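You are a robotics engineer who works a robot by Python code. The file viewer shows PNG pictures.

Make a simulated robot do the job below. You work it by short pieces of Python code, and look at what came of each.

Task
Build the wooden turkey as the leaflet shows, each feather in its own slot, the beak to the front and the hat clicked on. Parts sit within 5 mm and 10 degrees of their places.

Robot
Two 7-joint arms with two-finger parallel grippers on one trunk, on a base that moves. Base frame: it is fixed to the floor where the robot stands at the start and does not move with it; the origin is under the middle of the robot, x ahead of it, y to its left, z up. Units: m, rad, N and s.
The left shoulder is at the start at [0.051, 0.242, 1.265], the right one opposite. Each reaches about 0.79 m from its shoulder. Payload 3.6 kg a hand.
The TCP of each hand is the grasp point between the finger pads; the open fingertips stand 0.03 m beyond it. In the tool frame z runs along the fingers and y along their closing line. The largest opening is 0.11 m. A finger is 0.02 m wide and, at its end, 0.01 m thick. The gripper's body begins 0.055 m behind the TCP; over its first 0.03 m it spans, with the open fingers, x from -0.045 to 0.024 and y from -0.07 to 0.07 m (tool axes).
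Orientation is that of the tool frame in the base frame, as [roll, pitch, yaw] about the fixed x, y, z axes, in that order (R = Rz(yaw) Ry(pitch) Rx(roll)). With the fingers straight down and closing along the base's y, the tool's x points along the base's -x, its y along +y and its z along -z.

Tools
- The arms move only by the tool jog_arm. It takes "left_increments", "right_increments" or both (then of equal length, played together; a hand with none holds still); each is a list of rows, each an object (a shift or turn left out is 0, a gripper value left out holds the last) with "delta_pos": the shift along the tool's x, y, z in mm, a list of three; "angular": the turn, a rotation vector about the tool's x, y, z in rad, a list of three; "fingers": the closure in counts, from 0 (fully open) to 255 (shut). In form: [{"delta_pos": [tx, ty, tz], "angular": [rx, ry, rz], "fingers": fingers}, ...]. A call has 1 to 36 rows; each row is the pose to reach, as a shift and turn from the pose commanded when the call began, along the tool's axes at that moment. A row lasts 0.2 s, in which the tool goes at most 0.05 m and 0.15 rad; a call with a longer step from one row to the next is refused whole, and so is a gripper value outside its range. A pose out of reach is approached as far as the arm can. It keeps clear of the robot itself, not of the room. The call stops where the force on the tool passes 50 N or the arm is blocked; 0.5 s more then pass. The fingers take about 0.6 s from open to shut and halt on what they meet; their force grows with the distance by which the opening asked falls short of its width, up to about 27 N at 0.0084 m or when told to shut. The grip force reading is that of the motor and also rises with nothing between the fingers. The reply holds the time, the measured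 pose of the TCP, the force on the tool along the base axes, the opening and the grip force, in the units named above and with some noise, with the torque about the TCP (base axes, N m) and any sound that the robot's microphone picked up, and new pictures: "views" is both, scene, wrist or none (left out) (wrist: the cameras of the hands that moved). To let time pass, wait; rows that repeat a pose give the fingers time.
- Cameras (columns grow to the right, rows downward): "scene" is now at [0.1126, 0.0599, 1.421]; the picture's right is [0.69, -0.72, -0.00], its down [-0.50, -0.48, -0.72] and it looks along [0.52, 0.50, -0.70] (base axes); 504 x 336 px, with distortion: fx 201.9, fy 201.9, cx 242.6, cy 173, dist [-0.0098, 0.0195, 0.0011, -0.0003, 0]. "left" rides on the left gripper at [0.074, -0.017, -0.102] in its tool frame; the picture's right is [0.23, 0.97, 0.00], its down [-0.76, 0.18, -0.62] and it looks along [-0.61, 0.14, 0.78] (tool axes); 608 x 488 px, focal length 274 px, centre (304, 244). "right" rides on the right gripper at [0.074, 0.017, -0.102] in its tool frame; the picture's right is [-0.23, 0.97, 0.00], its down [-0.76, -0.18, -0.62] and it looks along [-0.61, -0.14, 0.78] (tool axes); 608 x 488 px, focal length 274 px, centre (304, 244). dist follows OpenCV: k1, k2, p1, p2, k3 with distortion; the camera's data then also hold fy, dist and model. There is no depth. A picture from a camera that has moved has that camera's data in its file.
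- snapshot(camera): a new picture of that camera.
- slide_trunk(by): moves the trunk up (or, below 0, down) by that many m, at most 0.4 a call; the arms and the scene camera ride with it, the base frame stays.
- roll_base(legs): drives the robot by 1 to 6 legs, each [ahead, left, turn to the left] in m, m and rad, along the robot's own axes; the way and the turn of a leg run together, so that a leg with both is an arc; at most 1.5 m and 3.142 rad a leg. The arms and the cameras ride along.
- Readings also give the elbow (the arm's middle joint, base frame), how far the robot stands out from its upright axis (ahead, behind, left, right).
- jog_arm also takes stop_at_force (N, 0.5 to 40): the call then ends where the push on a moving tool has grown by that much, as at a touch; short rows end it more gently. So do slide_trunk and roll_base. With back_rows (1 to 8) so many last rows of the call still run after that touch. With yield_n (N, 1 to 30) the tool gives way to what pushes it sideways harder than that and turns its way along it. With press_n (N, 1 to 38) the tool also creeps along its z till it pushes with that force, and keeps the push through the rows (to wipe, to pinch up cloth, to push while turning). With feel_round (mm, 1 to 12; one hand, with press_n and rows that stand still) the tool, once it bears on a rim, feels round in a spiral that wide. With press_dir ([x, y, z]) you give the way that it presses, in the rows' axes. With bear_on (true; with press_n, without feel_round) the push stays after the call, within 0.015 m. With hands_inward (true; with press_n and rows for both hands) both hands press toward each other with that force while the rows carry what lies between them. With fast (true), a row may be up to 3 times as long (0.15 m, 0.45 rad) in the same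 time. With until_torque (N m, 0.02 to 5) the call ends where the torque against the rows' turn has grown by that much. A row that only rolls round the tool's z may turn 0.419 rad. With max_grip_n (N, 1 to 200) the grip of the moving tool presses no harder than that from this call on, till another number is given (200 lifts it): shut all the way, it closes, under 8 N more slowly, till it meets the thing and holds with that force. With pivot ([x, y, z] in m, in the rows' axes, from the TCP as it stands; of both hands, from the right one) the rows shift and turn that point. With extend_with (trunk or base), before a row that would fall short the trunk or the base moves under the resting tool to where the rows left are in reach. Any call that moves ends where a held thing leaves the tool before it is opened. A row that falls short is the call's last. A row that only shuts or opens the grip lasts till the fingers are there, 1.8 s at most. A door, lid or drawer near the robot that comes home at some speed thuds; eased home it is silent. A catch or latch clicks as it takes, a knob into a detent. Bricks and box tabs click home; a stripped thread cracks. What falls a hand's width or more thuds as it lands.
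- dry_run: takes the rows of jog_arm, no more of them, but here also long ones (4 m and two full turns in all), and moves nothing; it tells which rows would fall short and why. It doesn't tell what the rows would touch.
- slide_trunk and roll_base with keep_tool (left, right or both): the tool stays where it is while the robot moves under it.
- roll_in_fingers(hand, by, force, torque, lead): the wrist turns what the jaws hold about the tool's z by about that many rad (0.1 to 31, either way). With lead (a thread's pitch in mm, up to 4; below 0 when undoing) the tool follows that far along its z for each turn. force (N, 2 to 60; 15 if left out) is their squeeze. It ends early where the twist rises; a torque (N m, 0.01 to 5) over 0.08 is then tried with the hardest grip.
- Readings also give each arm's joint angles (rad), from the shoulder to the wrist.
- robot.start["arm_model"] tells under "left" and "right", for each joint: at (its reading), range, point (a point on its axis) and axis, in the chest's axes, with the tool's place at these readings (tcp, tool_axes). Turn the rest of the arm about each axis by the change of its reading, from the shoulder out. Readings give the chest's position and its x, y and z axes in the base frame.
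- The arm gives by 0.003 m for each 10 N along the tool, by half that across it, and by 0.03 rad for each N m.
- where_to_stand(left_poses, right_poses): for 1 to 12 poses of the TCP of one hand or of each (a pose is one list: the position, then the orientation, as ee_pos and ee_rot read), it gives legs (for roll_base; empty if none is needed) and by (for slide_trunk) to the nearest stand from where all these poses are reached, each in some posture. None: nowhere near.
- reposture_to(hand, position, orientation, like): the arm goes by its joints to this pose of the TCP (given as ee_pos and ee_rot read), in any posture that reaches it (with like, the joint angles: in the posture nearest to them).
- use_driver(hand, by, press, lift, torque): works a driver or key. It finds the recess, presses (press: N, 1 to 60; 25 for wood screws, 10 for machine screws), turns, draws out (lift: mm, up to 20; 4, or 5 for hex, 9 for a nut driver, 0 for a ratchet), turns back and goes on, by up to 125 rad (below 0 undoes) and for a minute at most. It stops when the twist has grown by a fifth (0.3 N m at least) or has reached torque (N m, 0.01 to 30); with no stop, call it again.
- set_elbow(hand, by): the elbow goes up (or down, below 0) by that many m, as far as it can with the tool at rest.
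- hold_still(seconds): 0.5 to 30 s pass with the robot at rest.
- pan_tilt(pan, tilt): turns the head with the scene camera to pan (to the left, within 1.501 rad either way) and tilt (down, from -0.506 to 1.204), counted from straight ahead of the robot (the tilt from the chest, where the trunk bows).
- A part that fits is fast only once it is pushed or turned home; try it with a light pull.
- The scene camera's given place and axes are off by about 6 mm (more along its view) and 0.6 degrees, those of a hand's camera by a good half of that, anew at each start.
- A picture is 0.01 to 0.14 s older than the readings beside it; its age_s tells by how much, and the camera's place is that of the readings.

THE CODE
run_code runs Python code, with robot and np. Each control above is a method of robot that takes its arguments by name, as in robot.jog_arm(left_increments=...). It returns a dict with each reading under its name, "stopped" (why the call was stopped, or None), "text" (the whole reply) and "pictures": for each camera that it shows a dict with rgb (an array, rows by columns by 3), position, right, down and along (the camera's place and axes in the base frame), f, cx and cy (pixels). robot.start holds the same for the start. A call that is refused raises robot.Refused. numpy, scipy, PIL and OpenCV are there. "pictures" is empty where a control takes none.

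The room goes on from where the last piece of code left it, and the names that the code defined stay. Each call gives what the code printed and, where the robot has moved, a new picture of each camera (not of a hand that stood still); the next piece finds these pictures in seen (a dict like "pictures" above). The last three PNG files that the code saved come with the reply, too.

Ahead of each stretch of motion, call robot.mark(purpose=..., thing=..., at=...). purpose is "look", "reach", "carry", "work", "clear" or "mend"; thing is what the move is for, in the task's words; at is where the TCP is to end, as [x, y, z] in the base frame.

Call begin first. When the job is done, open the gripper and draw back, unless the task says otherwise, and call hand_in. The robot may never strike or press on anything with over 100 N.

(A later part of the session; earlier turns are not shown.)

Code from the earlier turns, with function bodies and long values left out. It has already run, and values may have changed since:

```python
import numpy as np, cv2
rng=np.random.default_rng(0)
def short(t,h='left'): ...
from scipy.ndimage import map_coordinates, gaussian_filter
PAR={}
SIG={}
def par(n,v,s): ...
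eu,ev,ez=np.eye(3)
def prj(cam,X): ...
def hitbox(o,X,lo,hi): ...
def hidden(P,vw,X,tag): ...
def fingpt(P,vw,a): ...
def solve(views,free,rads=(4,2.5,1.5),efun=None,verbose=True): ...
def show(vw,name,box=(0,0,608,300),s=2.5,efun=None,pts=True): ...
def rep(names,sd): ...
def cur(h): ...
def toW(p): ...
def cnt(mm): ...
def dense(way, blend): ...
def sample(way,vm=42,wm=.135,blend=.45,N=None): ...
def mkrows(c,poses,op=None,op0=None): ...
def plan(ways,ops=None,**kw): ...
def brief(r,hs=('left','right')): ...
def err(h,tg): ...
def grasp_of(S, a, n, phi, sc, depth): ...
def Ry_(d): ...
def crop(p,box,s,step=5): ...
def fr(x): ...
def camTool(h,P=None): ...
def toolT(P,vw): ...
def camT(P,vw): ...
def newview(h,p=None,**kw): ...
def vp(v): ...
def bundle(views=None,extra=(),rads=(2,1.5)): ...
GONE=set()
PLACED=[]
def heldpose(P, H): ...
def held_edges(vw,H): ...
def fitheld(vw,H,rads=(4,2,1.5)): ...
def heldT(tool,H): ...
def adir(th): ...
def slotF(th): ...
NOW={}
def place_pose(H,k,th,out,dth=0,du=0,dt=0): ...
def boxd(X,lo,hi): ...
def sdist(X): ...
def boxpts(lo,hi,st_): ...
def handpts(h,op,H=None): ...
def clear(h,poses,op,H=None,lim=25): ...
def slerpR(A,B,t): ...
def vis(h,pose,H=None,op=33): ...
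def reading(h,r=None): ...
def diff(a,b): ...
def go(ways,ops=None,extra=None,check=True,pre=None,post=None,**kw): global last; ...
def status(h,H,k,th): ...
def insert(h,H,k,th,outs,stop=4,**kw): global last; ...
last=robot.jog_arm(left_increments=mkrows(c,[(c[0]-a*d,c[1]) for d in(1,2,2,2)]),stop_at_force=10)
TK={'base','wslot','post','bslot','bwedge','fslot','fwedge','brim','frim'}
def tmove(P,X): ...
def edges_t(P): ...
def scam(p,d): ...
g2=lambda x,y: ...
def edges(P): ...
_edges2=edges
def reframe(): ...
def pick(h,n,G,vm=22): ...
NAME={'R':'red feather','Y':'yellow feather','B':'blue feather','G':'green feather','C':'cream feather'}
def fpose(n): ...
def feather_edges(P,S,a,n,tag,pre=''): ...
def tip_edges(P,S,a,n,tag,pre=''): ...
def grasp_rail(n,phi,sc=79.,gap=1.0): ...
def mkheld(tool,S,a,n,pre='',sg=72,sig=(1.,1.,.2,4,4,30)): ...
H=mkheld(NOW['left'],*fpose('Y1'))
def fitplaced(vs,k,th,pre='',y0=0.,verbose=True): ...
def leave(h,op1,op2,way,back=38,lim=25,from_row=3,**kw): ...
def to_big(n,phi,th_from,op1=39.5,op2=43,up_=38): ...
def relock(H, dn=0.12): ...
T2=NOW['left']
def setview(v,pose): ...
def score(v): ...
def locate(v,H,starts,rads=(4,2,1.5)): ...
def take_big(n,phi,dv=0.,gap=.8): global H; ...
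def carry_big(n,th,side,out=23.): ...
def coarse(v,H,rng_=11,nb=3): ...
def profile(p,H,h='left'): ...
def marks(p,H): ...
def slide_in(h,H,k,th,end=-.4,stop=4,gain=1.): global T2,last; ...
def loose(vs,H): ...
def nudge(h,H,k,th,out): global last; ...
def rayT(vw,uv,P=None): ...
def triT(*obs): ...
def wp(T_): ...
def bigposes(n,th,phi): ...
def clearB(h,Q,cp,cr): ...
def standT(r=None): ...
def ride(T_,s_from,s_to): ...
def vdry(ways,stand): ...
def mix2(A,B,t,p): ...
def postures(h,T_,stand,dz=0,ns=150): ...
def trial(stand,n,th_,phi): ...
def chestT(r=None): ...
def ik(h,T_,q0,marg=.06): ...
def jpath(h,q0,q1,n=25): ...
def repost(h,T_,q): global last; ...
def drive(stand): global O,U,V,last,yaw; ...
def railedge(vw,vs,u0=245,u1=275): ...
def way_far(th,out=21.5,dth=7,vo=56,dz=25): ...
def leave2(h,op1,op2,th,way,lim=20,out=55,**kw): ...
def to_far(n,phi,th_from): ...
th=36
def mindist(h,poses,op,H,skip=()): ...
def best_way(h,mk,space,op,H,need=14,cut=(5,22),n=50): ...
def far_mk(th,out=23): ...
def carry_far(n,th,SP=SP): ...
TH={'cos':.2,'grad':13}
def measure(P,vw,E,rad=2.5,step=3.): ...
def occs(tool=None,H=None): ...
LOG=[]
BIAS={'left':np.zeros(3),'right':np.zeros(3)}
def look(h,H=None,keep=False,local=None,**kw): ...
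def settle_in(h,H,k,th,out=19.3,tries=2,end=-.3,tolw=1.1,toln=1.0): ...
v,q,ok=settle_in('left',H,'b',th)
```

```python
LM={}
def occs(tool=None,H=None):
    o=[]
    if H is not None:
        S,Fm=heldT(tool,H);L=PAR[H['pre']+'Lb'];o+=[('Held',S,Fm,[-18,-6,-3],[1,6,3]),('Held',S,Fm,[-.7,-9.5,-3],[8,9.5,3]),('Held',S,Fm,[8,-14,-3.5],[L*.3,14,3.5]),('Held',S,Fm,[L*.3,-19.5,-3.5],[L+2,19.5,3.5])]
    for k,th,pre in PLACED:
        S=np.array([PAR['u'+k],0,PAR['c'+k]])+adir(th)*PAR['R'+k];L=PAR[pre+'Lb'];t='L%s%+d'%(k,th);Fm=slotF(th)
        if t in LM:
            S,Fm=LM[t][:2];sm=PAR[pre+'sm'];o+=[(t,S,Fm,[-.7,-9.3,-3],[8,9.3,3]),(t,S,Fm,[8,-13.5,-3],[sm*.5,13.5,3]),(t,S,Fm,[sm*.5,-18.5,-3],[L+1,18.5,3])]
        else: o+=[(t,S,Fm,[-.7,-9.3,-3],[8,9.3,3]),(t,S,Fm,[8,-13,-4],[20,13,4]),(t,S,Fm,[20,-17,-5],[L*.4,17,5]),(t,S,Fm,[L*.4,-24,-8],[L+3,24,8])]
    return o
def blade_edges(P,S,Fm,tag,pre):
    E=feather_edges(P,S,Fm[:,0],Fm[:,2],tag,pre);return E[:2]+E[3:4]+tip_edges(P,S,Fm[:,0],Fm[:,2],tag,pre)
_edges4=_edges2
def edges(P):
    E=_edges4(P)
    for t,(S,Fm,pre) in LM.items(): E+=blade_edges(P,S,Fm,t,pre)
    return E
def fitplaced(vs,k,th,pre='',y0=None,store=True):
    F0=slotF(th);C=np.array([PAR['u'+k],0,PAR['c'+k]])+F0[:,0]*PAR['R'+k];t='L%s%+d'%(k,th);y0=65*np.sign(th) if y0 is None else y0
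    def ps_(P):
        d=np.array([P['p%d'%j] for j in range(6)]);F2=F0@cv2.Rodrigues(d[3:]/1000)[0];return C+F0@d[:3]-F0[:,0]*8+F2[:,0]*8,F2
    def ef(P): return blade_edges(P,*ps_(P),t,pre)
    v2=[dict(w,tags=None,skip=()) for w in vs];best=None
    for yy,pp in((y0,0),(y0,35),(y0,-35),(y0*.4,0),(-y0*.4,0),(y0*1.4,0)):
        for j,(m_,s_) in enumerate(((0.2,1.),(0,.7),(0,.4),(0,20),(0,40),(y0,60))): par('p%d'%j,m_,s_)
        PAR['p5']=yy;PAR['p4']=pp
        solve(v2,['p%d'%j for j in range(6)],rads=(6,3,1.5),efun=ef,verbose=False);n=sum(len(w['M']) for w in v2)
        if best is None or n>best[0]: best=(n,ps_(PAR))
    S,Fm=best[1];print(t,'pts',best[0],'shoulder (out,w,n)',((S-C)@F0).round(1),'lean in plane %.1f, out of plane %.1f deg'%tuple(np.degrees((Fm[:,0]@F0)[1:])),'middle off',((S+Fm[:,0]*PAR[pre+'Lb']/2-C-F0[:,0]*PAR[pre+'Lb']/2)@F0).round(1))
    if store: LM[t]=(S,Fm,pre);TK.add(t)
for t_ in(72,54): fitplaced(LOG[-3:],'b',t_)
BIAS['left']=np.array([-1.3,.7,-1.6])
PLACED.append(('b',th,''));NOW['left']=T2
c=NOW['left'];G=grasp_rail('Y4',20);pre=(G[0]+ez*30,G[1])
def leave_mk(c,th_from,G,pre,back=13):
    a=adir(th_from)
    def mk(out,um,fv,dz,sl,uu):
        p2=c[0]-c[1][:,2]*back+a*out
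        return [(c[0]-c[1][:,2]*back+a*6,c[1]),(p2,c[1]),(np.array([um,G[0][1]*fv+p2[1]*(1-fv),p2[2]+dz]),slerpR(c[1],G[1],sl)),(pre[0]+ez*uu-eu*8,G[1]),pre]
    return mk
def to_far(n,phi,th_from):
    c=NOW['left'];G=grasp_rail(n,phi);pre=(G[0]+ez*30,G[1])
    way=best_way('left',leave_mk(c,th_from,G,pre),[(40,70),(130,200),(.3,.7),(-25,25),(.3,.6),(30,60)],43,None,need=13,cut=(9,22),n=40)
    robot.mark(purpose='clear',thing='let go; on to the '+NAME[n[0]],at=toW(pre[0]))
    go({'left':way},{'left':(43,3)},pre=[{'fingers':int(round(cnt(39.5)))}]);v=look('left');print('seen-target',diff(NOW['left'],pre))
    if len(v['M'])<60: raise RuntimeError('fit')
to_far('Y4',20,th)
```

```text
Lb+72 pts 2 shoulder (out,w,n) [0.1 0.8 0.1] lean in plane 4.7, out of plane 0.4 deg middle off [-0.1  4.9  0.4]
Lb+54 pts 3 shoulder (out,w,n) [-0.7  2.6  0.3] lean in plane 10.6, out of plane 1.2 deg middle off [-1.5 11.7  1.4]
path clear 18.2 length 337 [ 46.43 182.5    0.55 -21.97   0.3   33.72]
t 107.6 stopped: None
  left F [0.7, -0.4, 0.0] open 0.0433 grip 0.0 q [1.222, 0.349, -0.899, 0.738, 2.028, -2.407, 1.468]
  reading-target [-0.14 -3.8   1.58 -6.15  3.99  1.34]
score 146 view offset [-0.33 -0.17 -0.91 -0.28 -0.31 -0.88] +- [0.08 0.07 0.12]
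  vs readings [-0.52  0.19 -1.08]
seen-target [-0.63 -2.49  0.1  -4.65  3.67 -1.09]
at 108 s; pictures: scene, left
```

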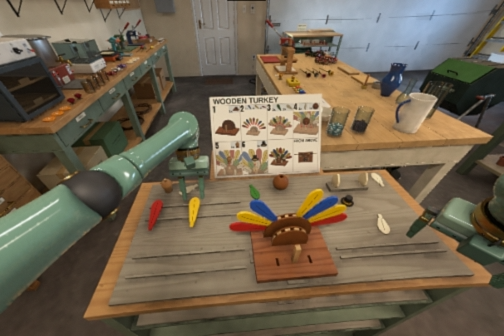

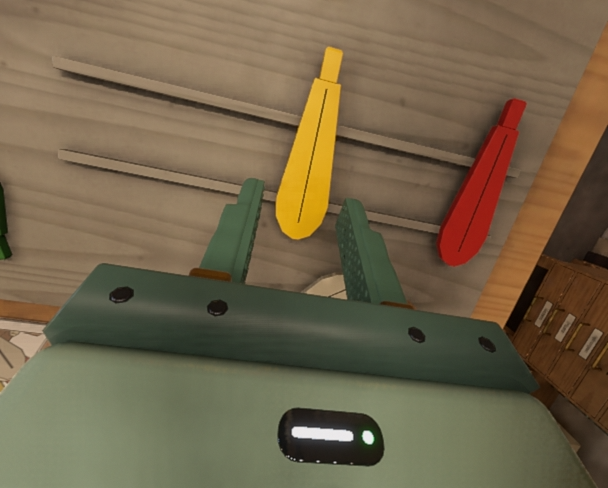

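```python
LM.clear()
vs=[dict(w,occ=[o for o in w['occ'] if o[0]=='Held']) for w in LOG[-4:-1]]
for t_ in(72,54): fitplaced(vs,'b',t_)
show(dict(vs[-1],tags=TK),'b.png',(230,0,560,260),4,pts=False)
vpick=take_big('Y4',20,gap=.6);par('h0',PAR['h0'],.08);print(marks(vpick['p'],H))
th=18;v,q=carry_far('Y4',th,[(0,7),(50,75),(-3,12),(150,200),(.15,.5),(-10,40),(.5,.85)]);show(v,'a.png',(130,0,560,260),3.5)
```

```text
Lb+72 pts 163 shoulder (out,w,n) [-1.7 -0.8  0.8] lean in plane 2.9, out of plane 4.0 deg middle off [-1.9  1.8  4.3]
Lb+54 pts 178 shoulder (out,w,n) [-1.7  0.1  1.3] lean in plane 1.6, out of plane 6.8 deg middle off [-2.   1.5  7.2]
t 109.2 stopped: None
  left F [-0.9, -0.4, 0.2] open 0.0334 grip 27.1 q [1.196, 0.316, -0.892, 0.656, 1.897, -2.292, 1.337]
  reading-target [ 1.12  0.88  2.48  5.22 -5.1   2.17]
score 75 view offset [-1.48 -1.6   0.35 -0.11  0.21  0.62] +- [0.12 0.14 0.19]
seen-target [ 0.58 -0.26  1.86  5.38 -5.51  1.21] n pts 85
n, med|r|: [(75, 0.13)]
in hand (a,w,n mm; roll,pitch,yaw mrad): [ 0.59 -0.63  0.63  0.69  2.7   3.64] +- [0.09 0.05 0.15 3.91 3.58 0.89]
n, med|r|: [(75, 0.15)]
in hand (a,w,n mm; roll,pitch,yaw mrad): [ 0.55 -0.59  0.28  0.08  3.65  3.78] +- [0.07 0.05 0.05 1.   2.17 0.84]
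[  4.   86.8 -16.8  98.5]
path clear 13.5 length 394 [  0.76  53.71  11.83 184.07   0.25   7.17   0.65]
t 112.6 stopped: None
  left F [0.6, 0.2, -0.3] open 0.0334 grip 26.5 q [0.948, 0.112, -1.386, 2.046, 0.73, -2.705, 2.793]
  reading-target [1.64 1.72 4.54 0.03 0.72 1.71]
n, med|r|: [(72, 0.13)]
in hand (a,w,n mm; roll,pitch,yaw mrad): [ 0.77 -0.56  0.24 -0.    2.85  3.4 ] +- [0.05 0.05 0.05 1.   1.36 0.84]
score 48 view offset [-1.43  0.42 -1.83 -1.77 -0.94 -0.68] +- [0.18 0.15 0.08]
  vs readings [-1.65  0.64 -1.99]
seen-target [ 0.11  3.62  2.18 -1.48 -0.29  2.59]
quill end (out,w,n): [ 9.55  2.76 -0.32] shoulder: [26.46  2.78 -0.29] axis tilt mrad [1.1 1.9] roll 2.3
[  3.8  86.5 -16.7  98.6]
at 113 s; pictures: scene, left, b.png, a.png
```

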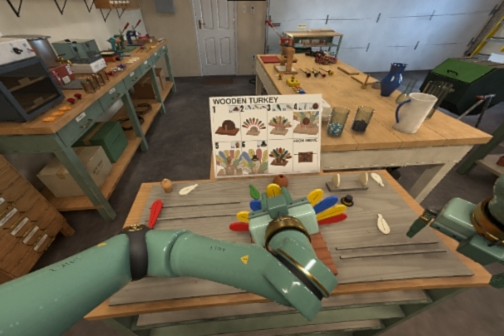

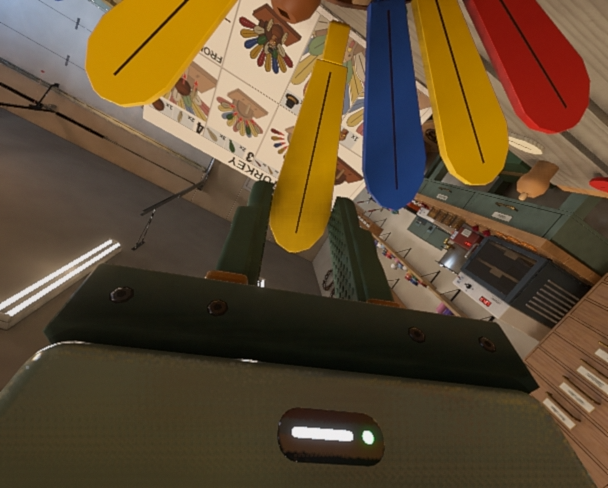

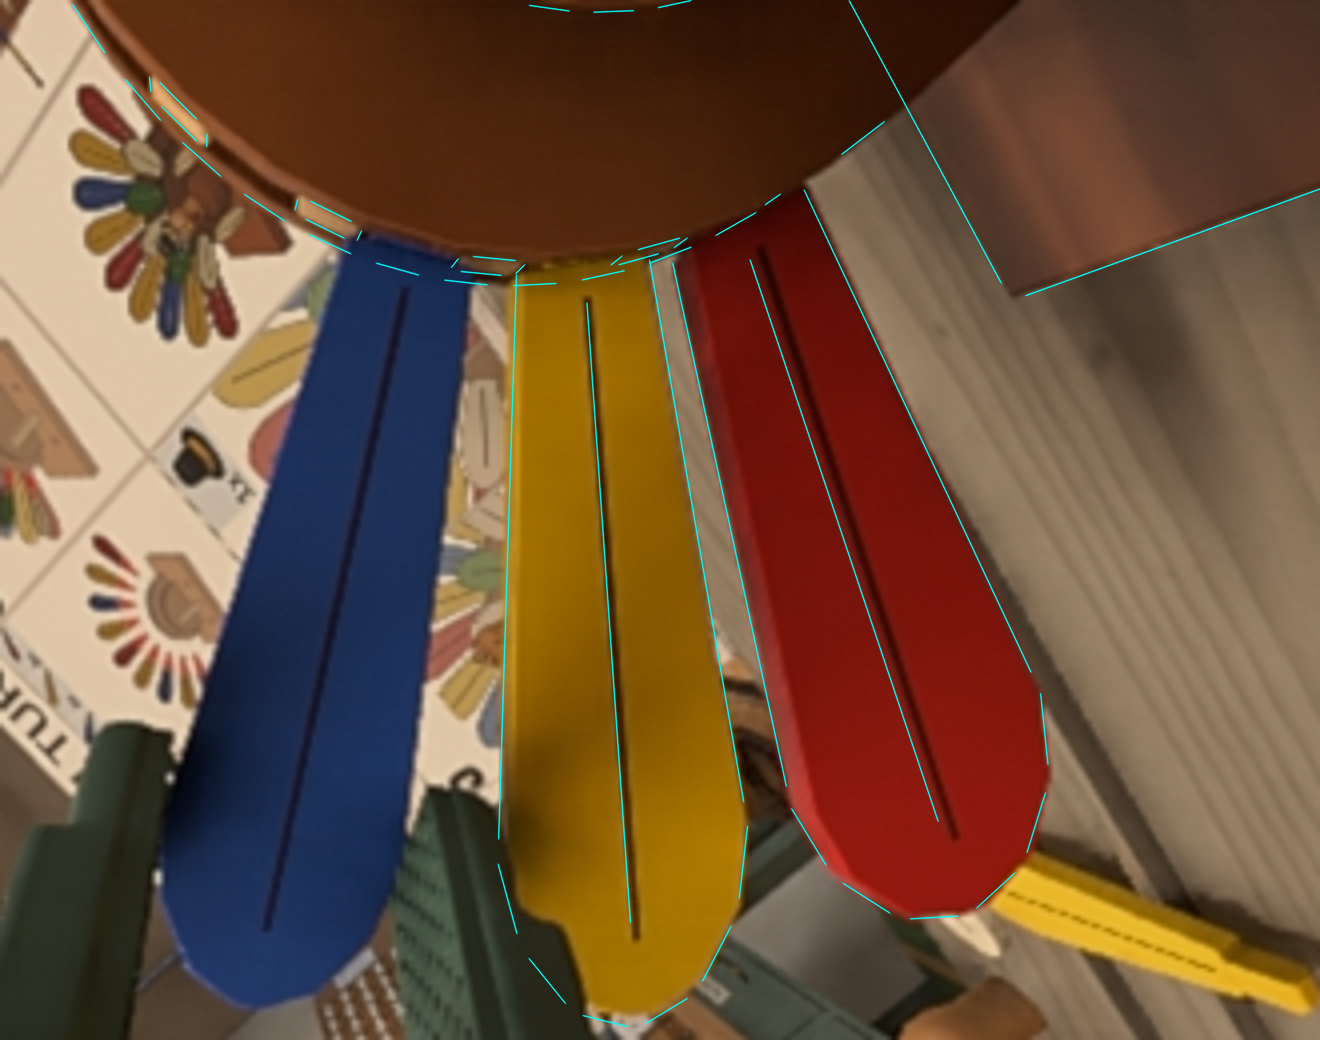

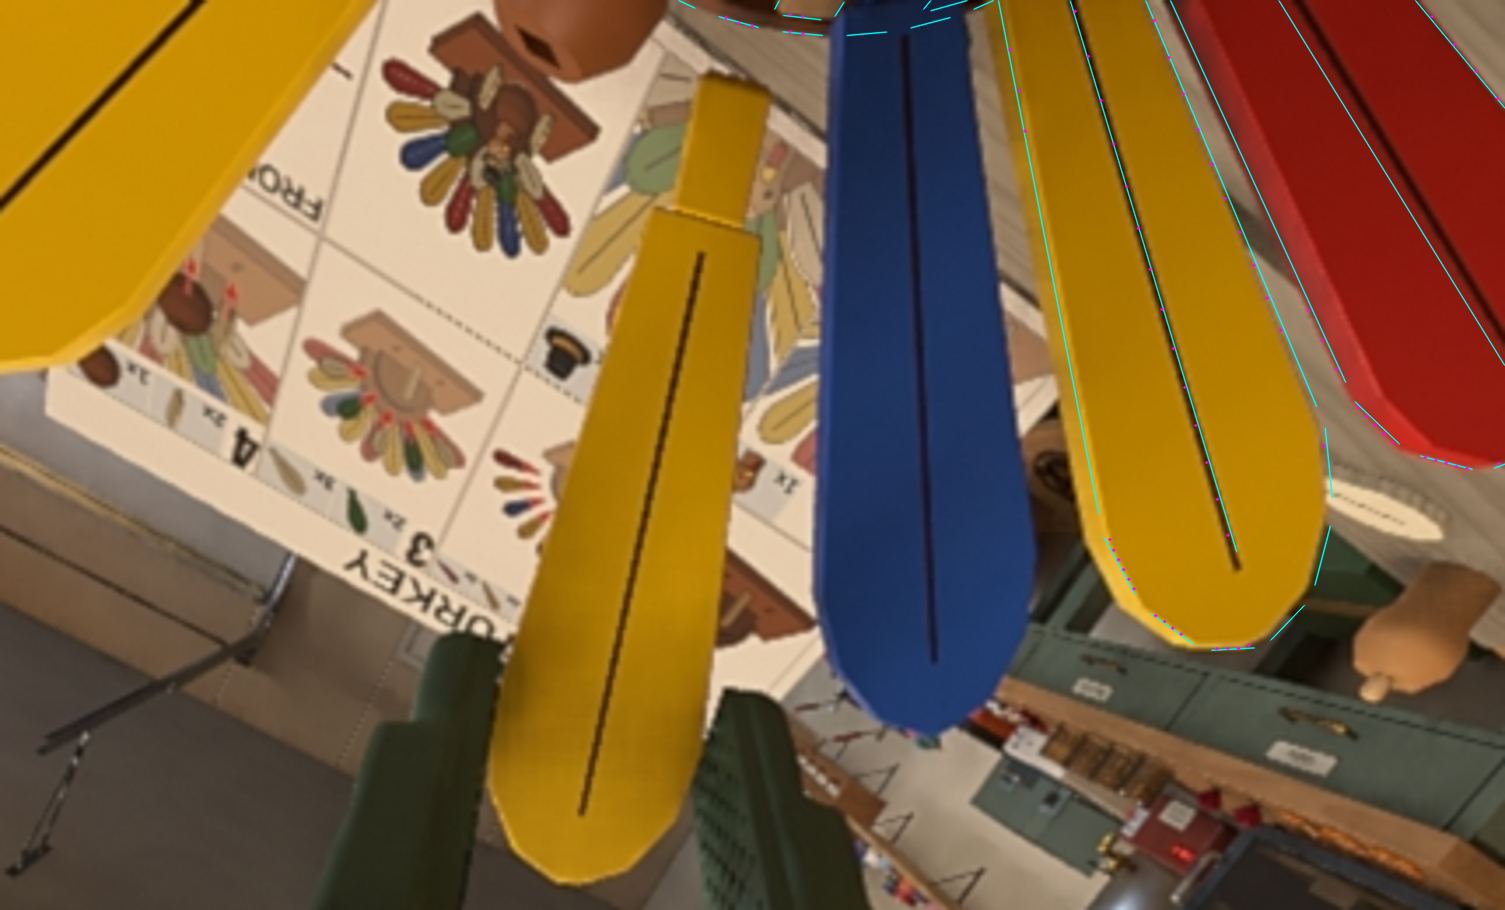

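```python
PAR['v0']=3.85;PAR['v1']=86.6
def blade_edges(P,S,Fm,tag,pre):
    a,w,n=Fm.T;E=[];T_=S+n*(2.5+P['vh']);v0,v1=P[pre+'v0'],P[pre+'v1']
    E.append((T_+a*(v0+2),T_+a*(v1-2),'ridge',n,None,tag))
    for s_ in(v0,v1):
        for rep_ in range(2): E.append((T_+a*s_-w*.15,T_+a*s_+w*.15,'edge',n,None,tag))
    for sg in(1,-1):
        vs=[S+sg*w*P[pre+'sw0']/2]+[S+a*(P[pre+'sm']+(P[pre+'Lb']-P[pre+'sm'])*np.sin(t))+sg*w*(P[pre+'wm']/2-.4)*np.cos(t) for t in np.radians([0,30,60,90])]
        for i in range(4):
            d=vs[i+1]-vs[i];nn=np.cross(n,d)*sg;nn/=np.linalg.norm(nn)
            for t in(1,-1): E.append((vs[i]+d*.12+t*n*2.5,vs[i+1]-d*.12+t*n*2.5,'sil',t*n,nn,tag))
    return E
LM.clear()
for t_ in(72,54): fitplaced(vs,'b',t_)
show(dict(vs[-1],tags=TK),'b.png',(230,0,560,260),4,pts=False)
v=look('left',H);q=status('left',H,'b',th);show(v,'a.png',(230,0,608,260),4)
```

```text
Lb+72 pts 219 shoulder (out,w,n) [0.5 0.9 0.2] lean in plane 3.9, out of plane 2.3 deg middle off [0.4 4.3 2.3]
Lb+54 pts 218 shoulder (out,w,n) [ 0.4  1.  -0. ] lean in plane 3.7, out of plane 2.6 deg middle off [0.2 4.2 2.2]
n, med|r|: [(72, 0.14)]
in hand (a,w,n mm; roll,pitch,yaw mrad): [ 0.78 -0.57  0.24 -0.    2.85  3.28] +- [0.05 0.05 0.05 1.   1.36 0.84]
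score 87 view offset [-0.48  0.51 -2.08  0.7  -0.63 -0.88] +- [0.16 0.14 0.08]
  vs readings [-0.7   0.73 -2.23]
quill end (out,w,n): [ 9.25  2.78 -1.28] shoulder: [26.16  2.76 -1.24] axis tilt mrad [-1.4  2.5] roll 1.9
at 113 s; pictures: b.png, a.png
```

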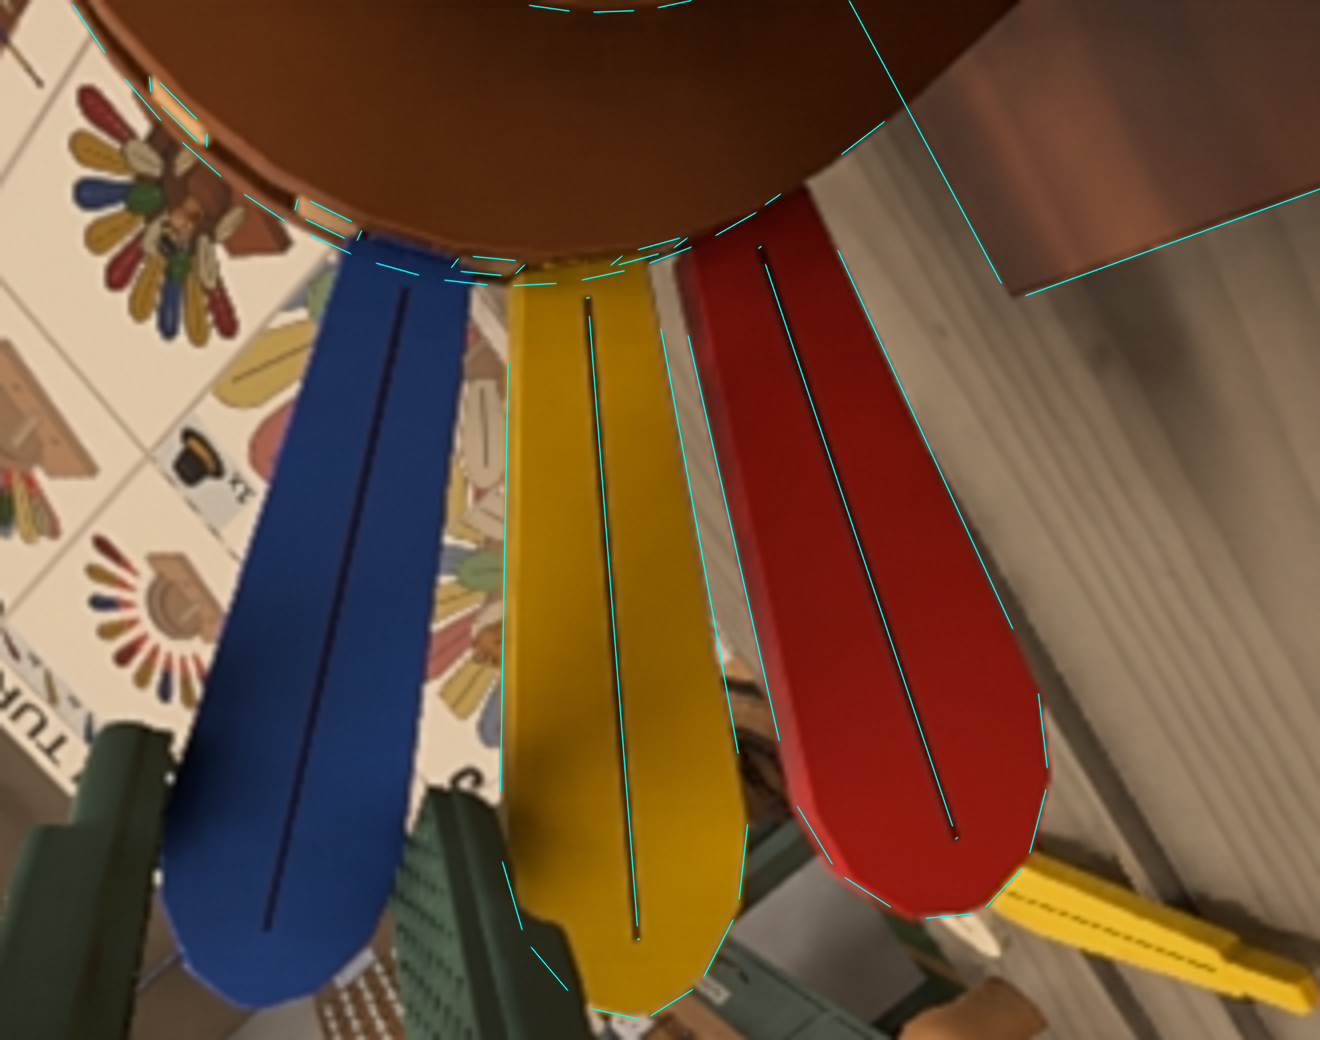

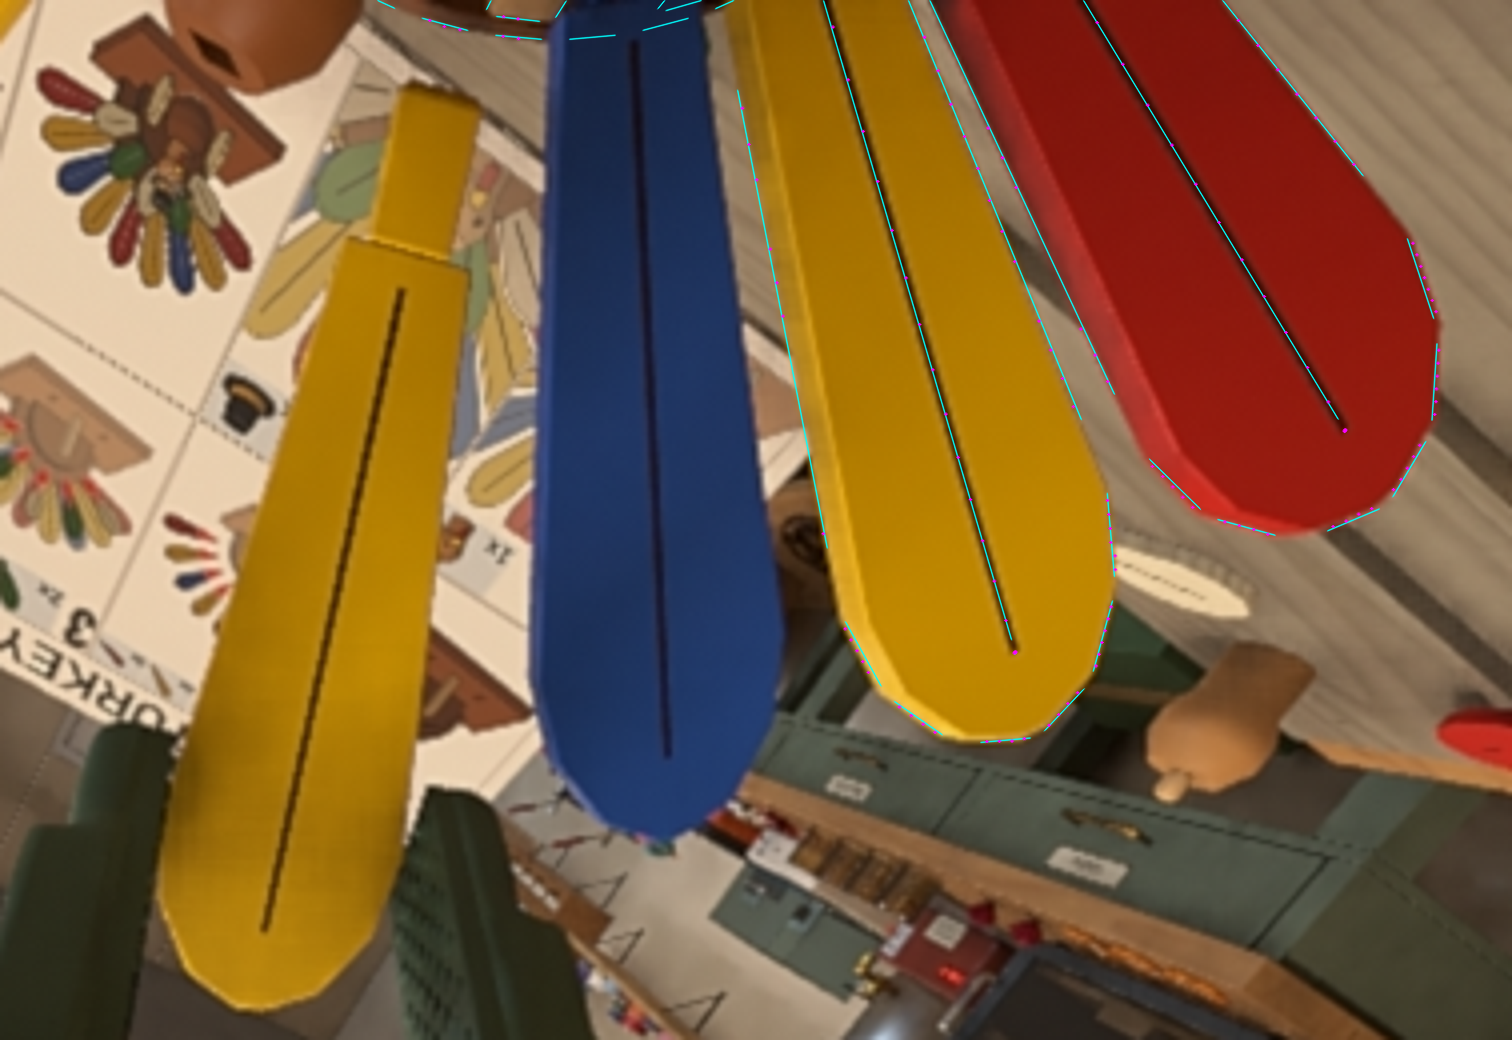

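```python
v,q,ok=settle_in('left',H,'b',th);print(ok,last['left_joint angles'])
show(v,'a.png',(230,0,470,130),6.3)
```

```text
n, med|r|: [(68, 0.15)]
in hand (a,w,n mm; roll,pitch,yaw mrad): [ 0.75 -0.59  0.25 -0.01  3.14  2.96] +- [0.06 0.05 0.05 1.   1.48 0.87]
score 119 view offset [-0.7  -0.29 -1.65  0.61 -0.78  0.48] +- [0.13 0.09 0.06]
  vs readings [-0.55 -0.1  -1.79]
seen-target [ 0.17 -0.39 -1.13  0.49  2.66  0.6 ] reading [ 0.21 -0.8   0.96  1.12  4.78  3.49]
quill end (out,w,n): [1.1  0.08 0.08] shoulder: [18.01  0.04  0.08] axis tilt mrad [-2.2 -0.2] roll 3.3
quill end (out,w,n): [1.1  0.08 0.08] shoulder: [18.01  0.04  0.08] axis tilt mrad [-2.2 -0.2] roll 3.3
t 115.5 stopped: None
  left F [-0.4, 0.6, -0.1] open 0.0334 grip 27.4 q [0.805, 0.072, -1.323, 1.976, 0.393, -2.456, 2.527]
  F (a,w,n): [0.1 0.7 0.1]
n, med|r|: [(50, 0.2)]
in hand (a,w,n mm; roll,pitch,yaw mrad): [ 0.76 -0.6   0.25 -0.03  2.93  0.1 ] +- [0.06 0.06 0.05 1.   1.49 1.41]
score 122 view offset [-1.43 -0.47 -2.12  1.5  -1.52 -0.04] +- [0.13 0.09 0.05]
  vs readings [-1.18  0.02 -2.01]
quill end (out,w,n): [-16.56  -0.31   0.23] shoulder: [ 0.35 -0.33  0.19] axis tilt mrad [-1.3 -2.1] roll 3.5
True [0.805, 0.072, -1.323, 1.976, 0.393, -2.456, 2.527]
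at 116 s; pictures: scene, left, a.png
```

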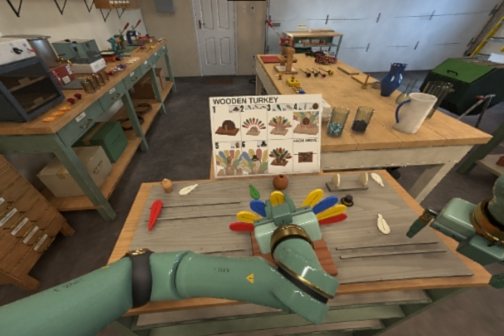

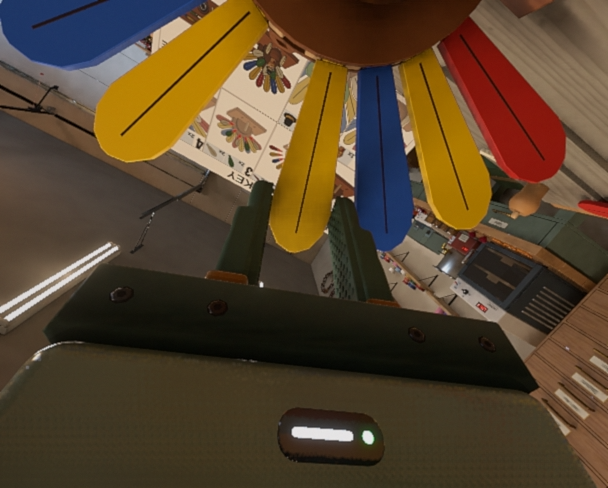

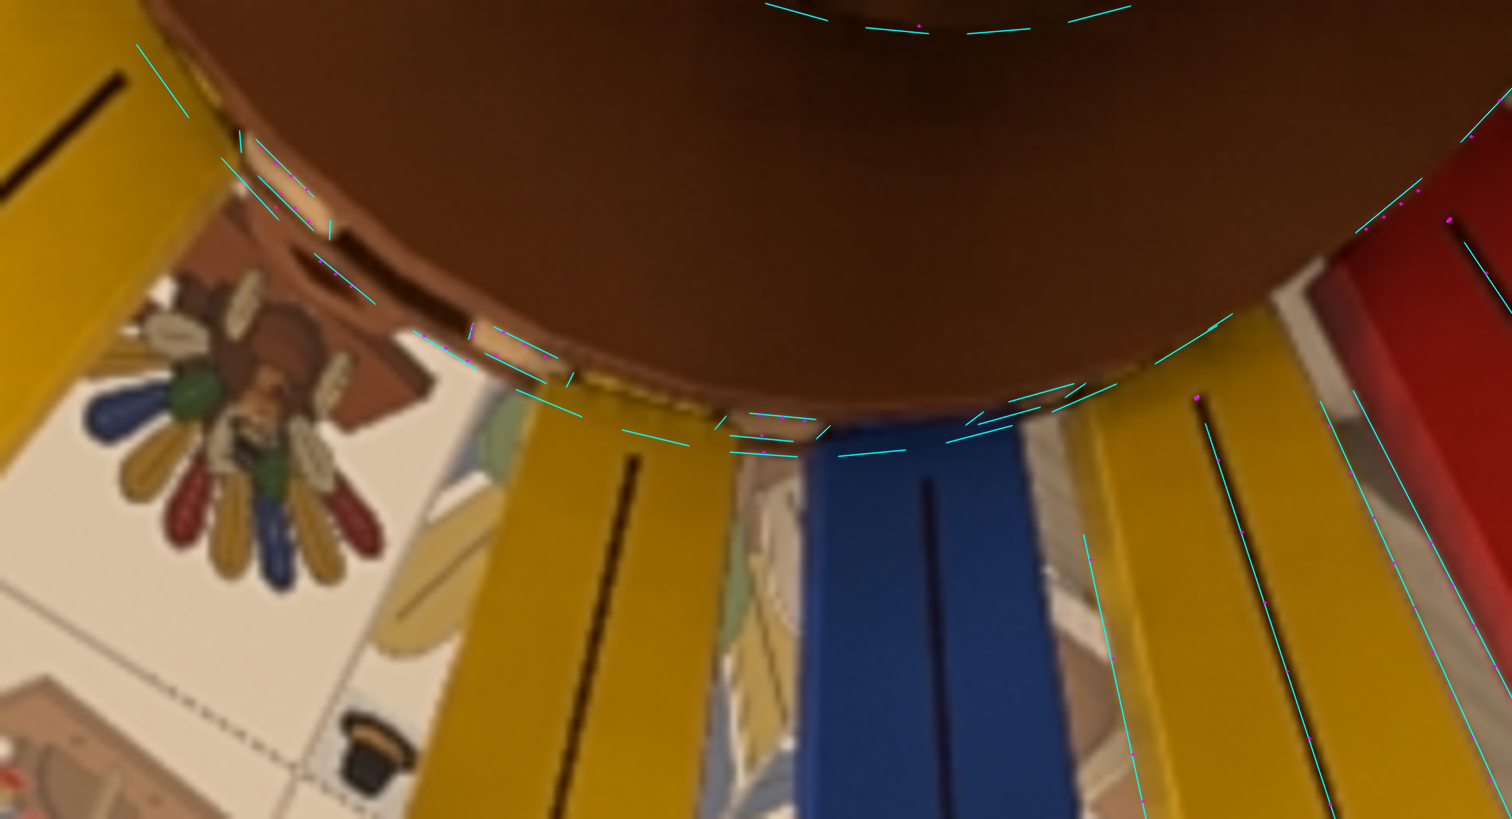

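```python
def noself(ws): return [dict(w,occ=[o for o in w['occ'] if o[0]=='Held']) for w in ws]
for t_ in(36,-18): fitplaced(noself(LOG[-3:]),'b',t_)
fitplaced(noself(LOG[-1:]),'b',-36)
BIAS['left']=np.array([-.9,.3,-1.9])
PLACED.append(('b',th,''));NOW['left']=T2
def leave_mk(c,th_from,G,pre,back=0):
    a=adir(th_from)
    def mk(out,um,fv,dz,sl,uu):
        p2=c[0]-c[1][:,2]*back+a*out
        return [(p2,c[1]),(np.array([um,G[0][1]*fv+p2[1]*(1-fv),p2[2]+dz]),slerpR(c[1],G[1],sl)),(pre[0]+ez*uu-eu*8,G[1]),pre]
    return mk
c=NOW['left'];G=grasp_rail('R3',22);pre=(G[0]+ez*30,G[1])
way=best_way('left',leave_mk(c,th,G,pre),[(62,75),(130,200),(.3,.7),(-25,25),(.3,.6),(30,60)],43,None,need=13,cut=(9,22),n=40)
robot.mark(purpose='clear',thing='let go; on to the red feather',at=toW(pre[0]))
go({'left':way},{'left':(44,3)},pre=[{'fingers':int(round(cnt(39.5)))}]);v=look('left');print('seen-target',diff(NOW['left'],pre))
if len(v['M'])<50: raise RuntimeError('fit')
vpick=take_big('R3',22,gap=.3);par('h0',PAR['h0'],.08);print(marks(vpick['p'],H))
th=0;way=best_way('left',far_mk(0),[(-1,1),(60,85),(0,20),(150,200),(.15,.5),(-10,40),(.5,.85)],33,H,need=12,cut=(5,30))
```

```text
Lb+36 pts 215 shoulder (out,w,n) [ 0.2  1.  -0.5] lean in plane 3.9, out of plane -0.2 deg middle off [ 0.1  4.3 -0.7]
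Lb-18 pts 190 shoulder (out,w,n) [ 0.1 -1.1 -0.5] lean in plane -3.0, out of plane 0.6 deg middle off [ 0.  -3.7  0.1]
Lb-36 pts 43 shoulder (out,w,n) [ 0.8 -0.7  0.4] lean in plane -4.4, out of plane 1.9 deg middle off [ 0.6 -4.5  2. ]
  no: 23.7 row 7, 8, 9, 10, 11, 12, 13, 14, 15, 16 (row 7: the arm would meet the robot's body; short by 0.03 m and 0.14 rad; anoth
  no: 23.1 row 6, 7, 8, 9, 10, 11, 12, 13, 14, 15, 16 (row 6: the arm would meet the robot's body; short by 0.011 m and 0.035 rad; 
  no: 26.2 row 6, 7, 8, 9, 10, 11, 12, 13, 14, 15, 16 (row 6: the arm would meet the robot's body; short by 0.005 m and 0.017 rad; 
path clear 24.9 length 486 [ 67.38 194.85   0.49 -19.62   0.44  38.43]
t 120.3 stopped: None
  left F [0.0, 0.3, 0.2] open 0.0443 grip 0.0 q [1.178, 0.585, -0.902, 0.796, 2.129, -2.468, 1.34]
  reading-target [-0.4  -3.6  -0.05 -4.2   4.09 -1.12]
score 75 view offset [-2.35 -0.92 -0.15 -0.49  0.84 -3.84] +- [0.1  0.08 0.19]
  vs readings [-1.73 -0.78 -0.32]
seen-target [-0.84 -3.91 -0.76 -4.08  4.06 -3.26]
t 122.3 stopped: None
  left F [0.0, -0.3, 1.2] open 0.0333 grip 26.4 q [1.152, 0.539, -0.876, 0.689, 1.974, -2.351, 1.185]
  reading-target [ 1.81  1.55  0.35  4.24 -2.02  1.43]
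score 0 view offset [0. 0. 0. 0. 0. 0.] +- [0.55 0.55 0.55]
seen-target [ 2.53  1.48  0.8   1.44 -0.83 -0.9 ] n pts 0
n, med|r|: [(75, 0.13)]
in hand (a,w,n mm; roll,pitch,yaw mrad): [ 1.15  1.07  0.41 -0.24  2.78 14.44] +- [0.09 0.05 0.16 3.92 3.46 0.88]
n, med|r|: [(75, 0.14)]
in hand (a,w,n mm; roll,pitch,yaw mrad): [ 1.12  1.09  0.27  0.    2.67 14.49] +- [0.07 0.05 0.05 1.   2.06 0.82]
[  3.8  87.  -16.8 101.8]
  no: 13.4 row 15, 16 (row 15: joint 2, 7 at its end (1 is at the shoulder); short by 0.021 m and 0.017 rad; another posture of the
  no: 13.5 row 17, 18 (row 17: joint 2, 7 at its end (1 is at the shoulder); short by 0.019 m and 0.017 rad; another posture of the
  no: 13.6 row 17, 18 (row 17: joint 2, 7 at its end (1 is at the shoulder); short by 0.029 m and 0.017 rad; another posture of the
  no: 13.4 row 15, 16 (row 15: joint 2, 7 at its end (1 is at the shoulder); short by 0.019 m and 0.017 rad; another posture of the
  no: 13.5 row 16, 17 (row 16: joint 2, 7 at its end (1 is at the shoulder); short by 0.021 m and 0.017 rad; another posture of the
  no: 13.5 row 15, 16 (row 15: joint 2, 7 at its end (1 is at the shoulder); short by 0.023 m and 0.017 rad; another posture of the
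Traceback (most recent call last):
  File "code80", line 19, in <module>
    th=0;way=best_way('left',far_mk(0),[(-1,1),(60,85),(0,20),(150,200),(.15,.5),(-10,40),(.5,.85)],33,H,need=12,cut=(5,30))
             ~~~~~~~~^^^^^^^^^^^^^^^^^^^^^^^^^^^^^^^^^^^^^^^^^^^^^^^^^^^^^^^^^^^^^^^^^^^^^^^^^^^^^^^^^^^^^^^^^^^^^^^^^^^^^^^
  File "code73", line 16, in best_way
    raise RuntimeError('no path')
RuntimeError: no path
at 122 s; pictures: scene, left
```

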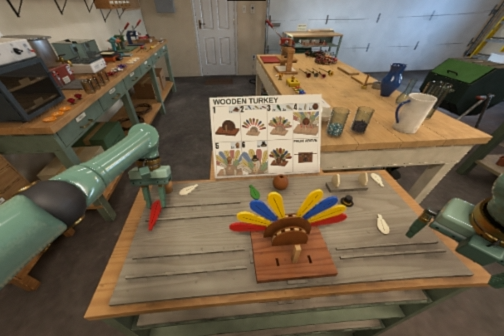

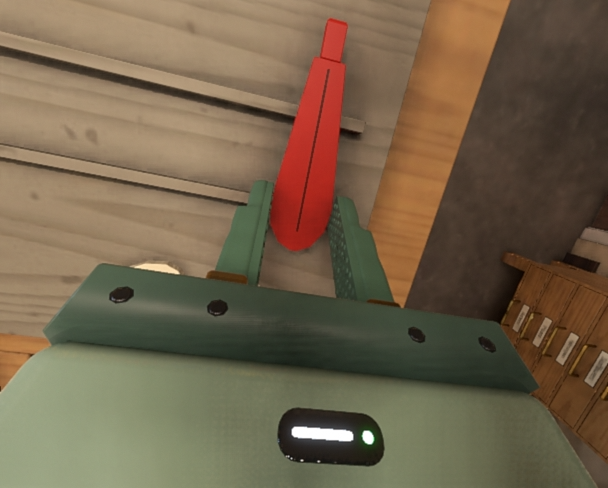

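```python
par('h2',0,1.5);par('h4',0,2.5);fitheld(vpick,H);par('h2',PAR['h2']-.05,.05);fitheld(vpick,H);par('h0',PAR['h0'],.08);par('h4',PAR['h4'],1.5)
c=NOW['left'];via=place_pose(H,'b',0,82);fin=place_pose(H,'b',0,0)
seeds=[[a,-.15,-.6-a*.8,1.77,(a-.62)*2.1,-2.24-(a-.62)*1.4,1.88+(a-.62)*1.9] for a in(.5,.6,.7,.8,.9)]
for T_ in(fin,via):
    Q,e,el=ik('left',T_,seeds);print(np.c_[Q.round(2),e.round(4),el.round()])
lift=(c[0]+ez*120-eu*45-ev*30,c[1]);Q0,e,el=ik('left',lift,last['left_joint angles']);print(Q0,e,el)
for i in(1,2,3):
    ps,els=jpath('left',Q0[0],Q[i]);print(np.array([p[0] for p in ps])[::4].round().tolist());clear('left',ps,33,H,lim=60)
```

```text
n, med|r|: [(75, 0.12)]
in hand (a,w,n mm; roll,pitch,yaw mrad): [ 1.12  1.05  0.6  -0.03  0.34 14.11] +- [0.05 0.05 0.16 1.   2.2  0.82]
n, med|r|: [(75, 0.12)]
in hand (a,w,n mm; roll,pitch,yaw mrad): [ 1.12  1.06  0.55 -0.03  0.69 14.16] +- [0.05 0.04 0.05 1.   1.83 0.81]
[[   0.5    -0.29   -1.      1.73   -0.23   -2.09    1.66    0.   -126.    249.     96.  ]
 [   0.6    -0.23   -1.08    1.73   -0.03   -2.24    1.83    0.    -96.    256.    105.  ]
 [   0.7    -0.18   -1.16    1.73    0.17   -2.38    2.01    0.    -69.    262.    117.  ]
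 [   0.79   -0.15   -1.24    1.73    0.39   -2.52    2.2     0.    -44.    265.    132.  ]
 [   0.88   -0.12   -1.32    1.73    0.6    -2.64    2.39    0.    -23.    267.    149.  ]]
[[  0.66    -0.34    -0.97     1.81    -0.01    -2.36     1.67     0.0105 -94.     223.     127.    ]
 [  0.69    -0.34    -0.98     1.81     0.05    -2.4      1.72     0.0022 -88.     221.     131.    ]
 [  0.76    -0.3     -1.03     1.81     0.23    -2.54     1.89     0.     -68.     226.     140.    ]
 [  0.84    -0.26    -1.08     1.81     0.45    -2.68     2.08     0.     -47.     232.     152.    ]
 [  0.89    -0.23    -1.12     1.81     0.63    -2.8      2.25     0.     -33.     236.     161.    ]]
[[ 1.2774  0.7729 -1.045   1.2703  2.6586 -2.7147  1.9146]] [0.] [[ 55.7003 519.7148 282.0417]]
[[223.0, 361.0, 141.0], [228.0, 300.0, 93.0], [225.0, 226.0, 70.0], [208.0, 145.0, 75.0], [176.0, 69.0, 109.0], [134.0, 17.0, 170.0], [90.0, 1.0, 247.0]]
clear: body-b+18 -2.5@15, finger-b+18 -1.9@19, body-b+36 -1.4@16, body-b-18 -0.9@18, wrist-b+36 -0.2@13, wrist-b+18 1.9@14, held-mat 4.8@11, held-b+18 8.6@22, held-arcb 11.6@21, cam-b+36 12.4@12, finger-b+36 12.6@17, finger-b-18 15.0@20, held-b+36 16.9@21, cam-b+54 18.0@10, wrist-b+54 19.9@12, held-b-18 20.5@24, body-b+54 20.8@13, body-arcb 21.7@15, held-base 22.1@16, held-b+54 22.7@20, held-railsL 22.9@11, held-b+72 27.5@19, cam-b+18 35.6@13, finger-b+54 35.7@14, wrist-b-18 36.6@16, body-b-36 38.1@18, finger-arcb 39.3@17, body-b+72 39.4@12, finger-railsL 39.7@10, cam-b+72 39.9@11, held-arcf 44.7@21, body-arcf 44.9@15, finger-mat 45.7@10, held-b-36 51.7@22, cam-post 54.0@17, finger-b+72 55.8@13, held-head 56.1@3, finger-b-36 56.6@20 / 25
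[[223.0, 361.0, 141.0], [229.0, 303.0, 98.0], [227.0, 232.0, 78.0], [212.0, 153.0, 83.0], [181.0, 78.0, 117.0], [137.0, 23.0, 174.0], [89.0, 0.0, 248.0]]
clear: body-b+18 -2.3@14, wrist-b+18 -2.1@14, finger-b+18 -0.8@17, wrist-b+36 0.3@13, body-b+36 1.2@15, body-b-18 2.2@18, held-b+18 8.3@23, cam-b+36 11.7@12, held-mat 14.3@11, held-arcb 16.2@21, finger-b+36 16.8@16, held-b+36 17.2@21, cam-b+54 17.8@11, held-b-18 19.2@24, finger-b-18 22.4@20, held-b+54 24.3@20, body-b+54 25.9@13, held-railsL 28.5@11, body-arcb 29.9@15, held-b+72 30.2@19, wrist-b+54 30.8@13, held-base 32.7@16, cam-b+18 34.3@14, finger-b+54 40.2@14, wrist-b-18 44.4@16, body-b-36 45.3@18, cam-b+72 45.6@12, body-b+72 45.7@12, finger-railsL 47.9@9, finger-arcb 49.1@17, held-arcf 49.1@21, finger-mat 53.9@9, body-arcf 55.0@16, held-b-36 55.8@23, held-head 56.5@4 / 25
[[223.0, 361.0, 141.0], [229.0, 306.0, 102.0], [228.0, 239.0, 85.0], [214.0, 162.0, 92.0], [185.0, 88.0, 124.0], [141.0, 30.0, 178.0], [89.0, 0.0, 248.0]]
clear: body-b+18 -2.5@17, finger-b+18 0.1@18, wrist-b+18 1.5@15, wrist-b+36 1.7@13, body-b+36 4.9@15, held-b+18 6.4@23, body-b-18 10.3@18, cam-b+36 16.5@12, held-b+36 18.9@21, held-b-18 19.2@24, cam-b+54 20.4@11, finger-b+36 20.7@16, held-arcb 21.6@21, held-mat 23.8@11, held-b+54 26.2@20, finger-b-18 29.3@21, body-b+54 30.7@14, held-b+72 33.3@19, cam-b+18 33.5@14, held-railsL 35.2@11, wrist-b+54 38.9@13, body-arcb 39.2@15, held-base 44.0@17, finger-b+54 44.6@14, wrist-b-18 49.0@17, cam-b+72 49.6@12, body-b-36 51.2@19, body-b+72 52.0@12, held-arcf 54.2@21, finger-railsL 55.9@9, held-head 56.8@4, held-b-36 58.6@24, finger-arcb 59.4@17 / 25
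at 122 s; pictures: none, as the robot has not moved
```

```python
T1=place_pose(H,'b',0,23)
def arcway(t0,o1,du,sl=.55):
    a0=place_pose(H,'b',t0,o1+5);a0[0][0]+=du;w=[(c[0]+ez*55,c[1]),(np.array([170,(c[0][1]+a0[0][1])/2+10,max(170,a0[0][2]-20)]),slerpR(c[1],a0[1],sl)),a0]
    a1=place_pose(H,'b',t0*.45,o1+22);a1[0][0]+=du*.5
    return w+[a1,place_pose(H,'b',0,o1+18),T1]
for t0 in(25,40,55):
  for o1,du in((80,0),(80,-25),(95,20)):
    w=arcway(t0,o1,du);P_=sample([c]+w,vm=16,wm=.06);keep=[p for p in P_ if np.linalg.norm(p[0]-c[0])>25 and np.linalg.norm(p[0]-T1[0])>30]
    rows=mkrows(c,sample([c]+w)+[fin]);print(t0,o1,du,len(rows),'clear %.1f'%mindist('left',keep,33,H),short(robot.dry_run(left_increments=rows)['text']))
```

```text
25 80 0 20 clear -2.4 ok
25 80 -25 20 clear 6.3 row 12, 13, 14, 15, 16, 17, 18, 19, 20 (row 12: joint 6, 7 at its end (1 is at the shoulder); short by 0.007 m and 0.017
25 95 20 21 clear 6.8 ok
40 80 0 22 clear -2.3 ok
40 80 -25 22 clear 3.0 row 12, 13, 14 (row 12: joint 4 at its end (1 is at the shoulder); short by 0.026 m and 0.105 rad; another posture of th
40 95 20 23 clear 2.6 ok
55 80 0 25 clear -2.5 row 13, 14, 15, 16, 17 (row 13: joint 4 at its end (1 is at the shoulder); short by 0.02 m and 0.122 rad; another postur
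55 80 -25 25 clear 0.9 row 12, 13, 14, 15, 16, 17, 18, 19 (row 12: joint 4 at its end (1 is at the shoulder); short by 0.013 m and 0.07 rad; an
55 95 20 25 clear -0.0 row 13, 14, 15, 16 (row 13: joint 4 at its end (1 is at the shoulder); short by 0.01 m and 0.07 rad; another posture of
at 122 s; pictures: scene
```

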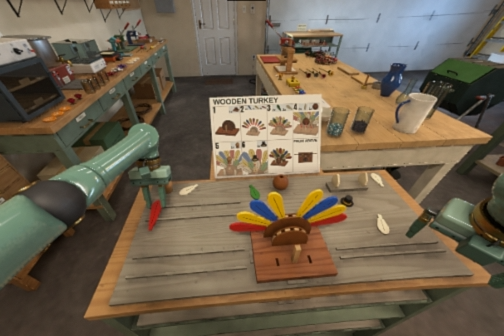

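```python
def mk0(t0,o1,du,sl,um,zm,o2,du2,t1):
    a0=place_pose(H,'b',t0,o1);a0[0][0]+=du;a1=place_pose(H,'b',t1,o2);a1[0][0]+=du2
    return [(c[0]+ez*55,c[1]),(np.array([um,(c[0][1]+a0[0][1])/2+10,zm]),slerpR(c[1],a0[1],sl)),a0,a1,place_pose(H,'b',0,55),T1]
SP0=[(15,32),(85,125),(10,50),(.45,.7),(160,210),(180,230),(80,110),(0,30),(0,6)];cands=[]
for i in range(70):
    x=[rng.uniform(*s_) for s_ in SP0];w=mk0(*x);P_=sample([c]+w,vm=16,wm=.06);keep=[p for p in P_ if np.linalg.norm(p[0]-c[0])>25 and np.linalg.norm(p[0]-T1[0])>30]
    m=mindist('left',keep,33,H);L=sum(np.linalg.norm(a[0]-b[0]) for a,b in zip(P_,P_[1:]))
    if m>11: cands.append((L,m,x,w))
cands.sort(key=lambda r:r[0]);good=[]
for L,m,x,w in cands[:16]:
    t=short(robot.dry_run(left_increments=mkrows(c,sample([c]+w)+[fin]))['text']);print(round(L),round(m,1),np.round(x,1),t[:70])
    if t=='ok': good.append(w)
```

```text
561 11.4 [ 19.7  85.   43.2   0.6 198.9 194.   90.6  20.8   5.4] ok
565 13.6 [ 30.1  91.1  39.9   0.6 187.8 186.1  82.   29.7   2.8] ok
569 13.6 [ 23.6 105.9  23.8   0.6 184.9 186.6  82.6  18.3   2.5] ok
570 13.5 [ 15.2  95.6  27.7   0.7 191.9 195.7  86.8  19.9   1.7] ok
574 12.2 [ 27.5 120.3  41.9   0.5 203.4 201.6  84.7  20.    4.4] ok
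575 12.6 [ 20.3 114.7  48.1   0.7 188.2 199.6  91.1  24.    4.7] ok
575 12.5 [ 25.4 111.6  41.1   0.6 174.3 204.2  89.4  21.4   4.5] ok
575 13.2 [ 29.4  85.6  27.6   0.5 172.7 217.6  83.5  25.3   4.3] ok
577 12.1 [ 15.7  99.2  32.4   0.6 176.3 198.7  95.9   7.6   2.7] row 14, 15, 16, 17, 18, 19 (row 14: joint 6, 7 at its end (1 is at the
578 13.5 [ 17.8 113.1  39.    0.6 189.6 187.5  95.   13.9   2.9] ok
578 13.6 [ 19.3 101.8  27.9   0.5 164.6 195.4  94.9  24.2   2.8] row 14, 15, 16, 17, 18, 19 (row 14: joint 6, 7 at its end (1 is at the
580 12.4 [ 25.7 118.9  46.3   0.5 182.3 208.7  92.2  18.1   4.4] ok
580 13.6 [ 18.1  98.2  38.5   0.7 173.8 182.1  96.7  24.1   1. ] ok
581 13.5 [ 26.8  91.2  29.5   0.7 200.6 198.8  94.3  29.3   2.7] ok
581 11.2 [ 31.   85.1  39.6   0.6 162.9 209.3  91.9  11.5   3.2] ok
581 12.8 [ 15.2  86.1  40.    0.6 167.6 205.2 108.1  21.5   5. ] ok
at 122 s; pictures: scene
```

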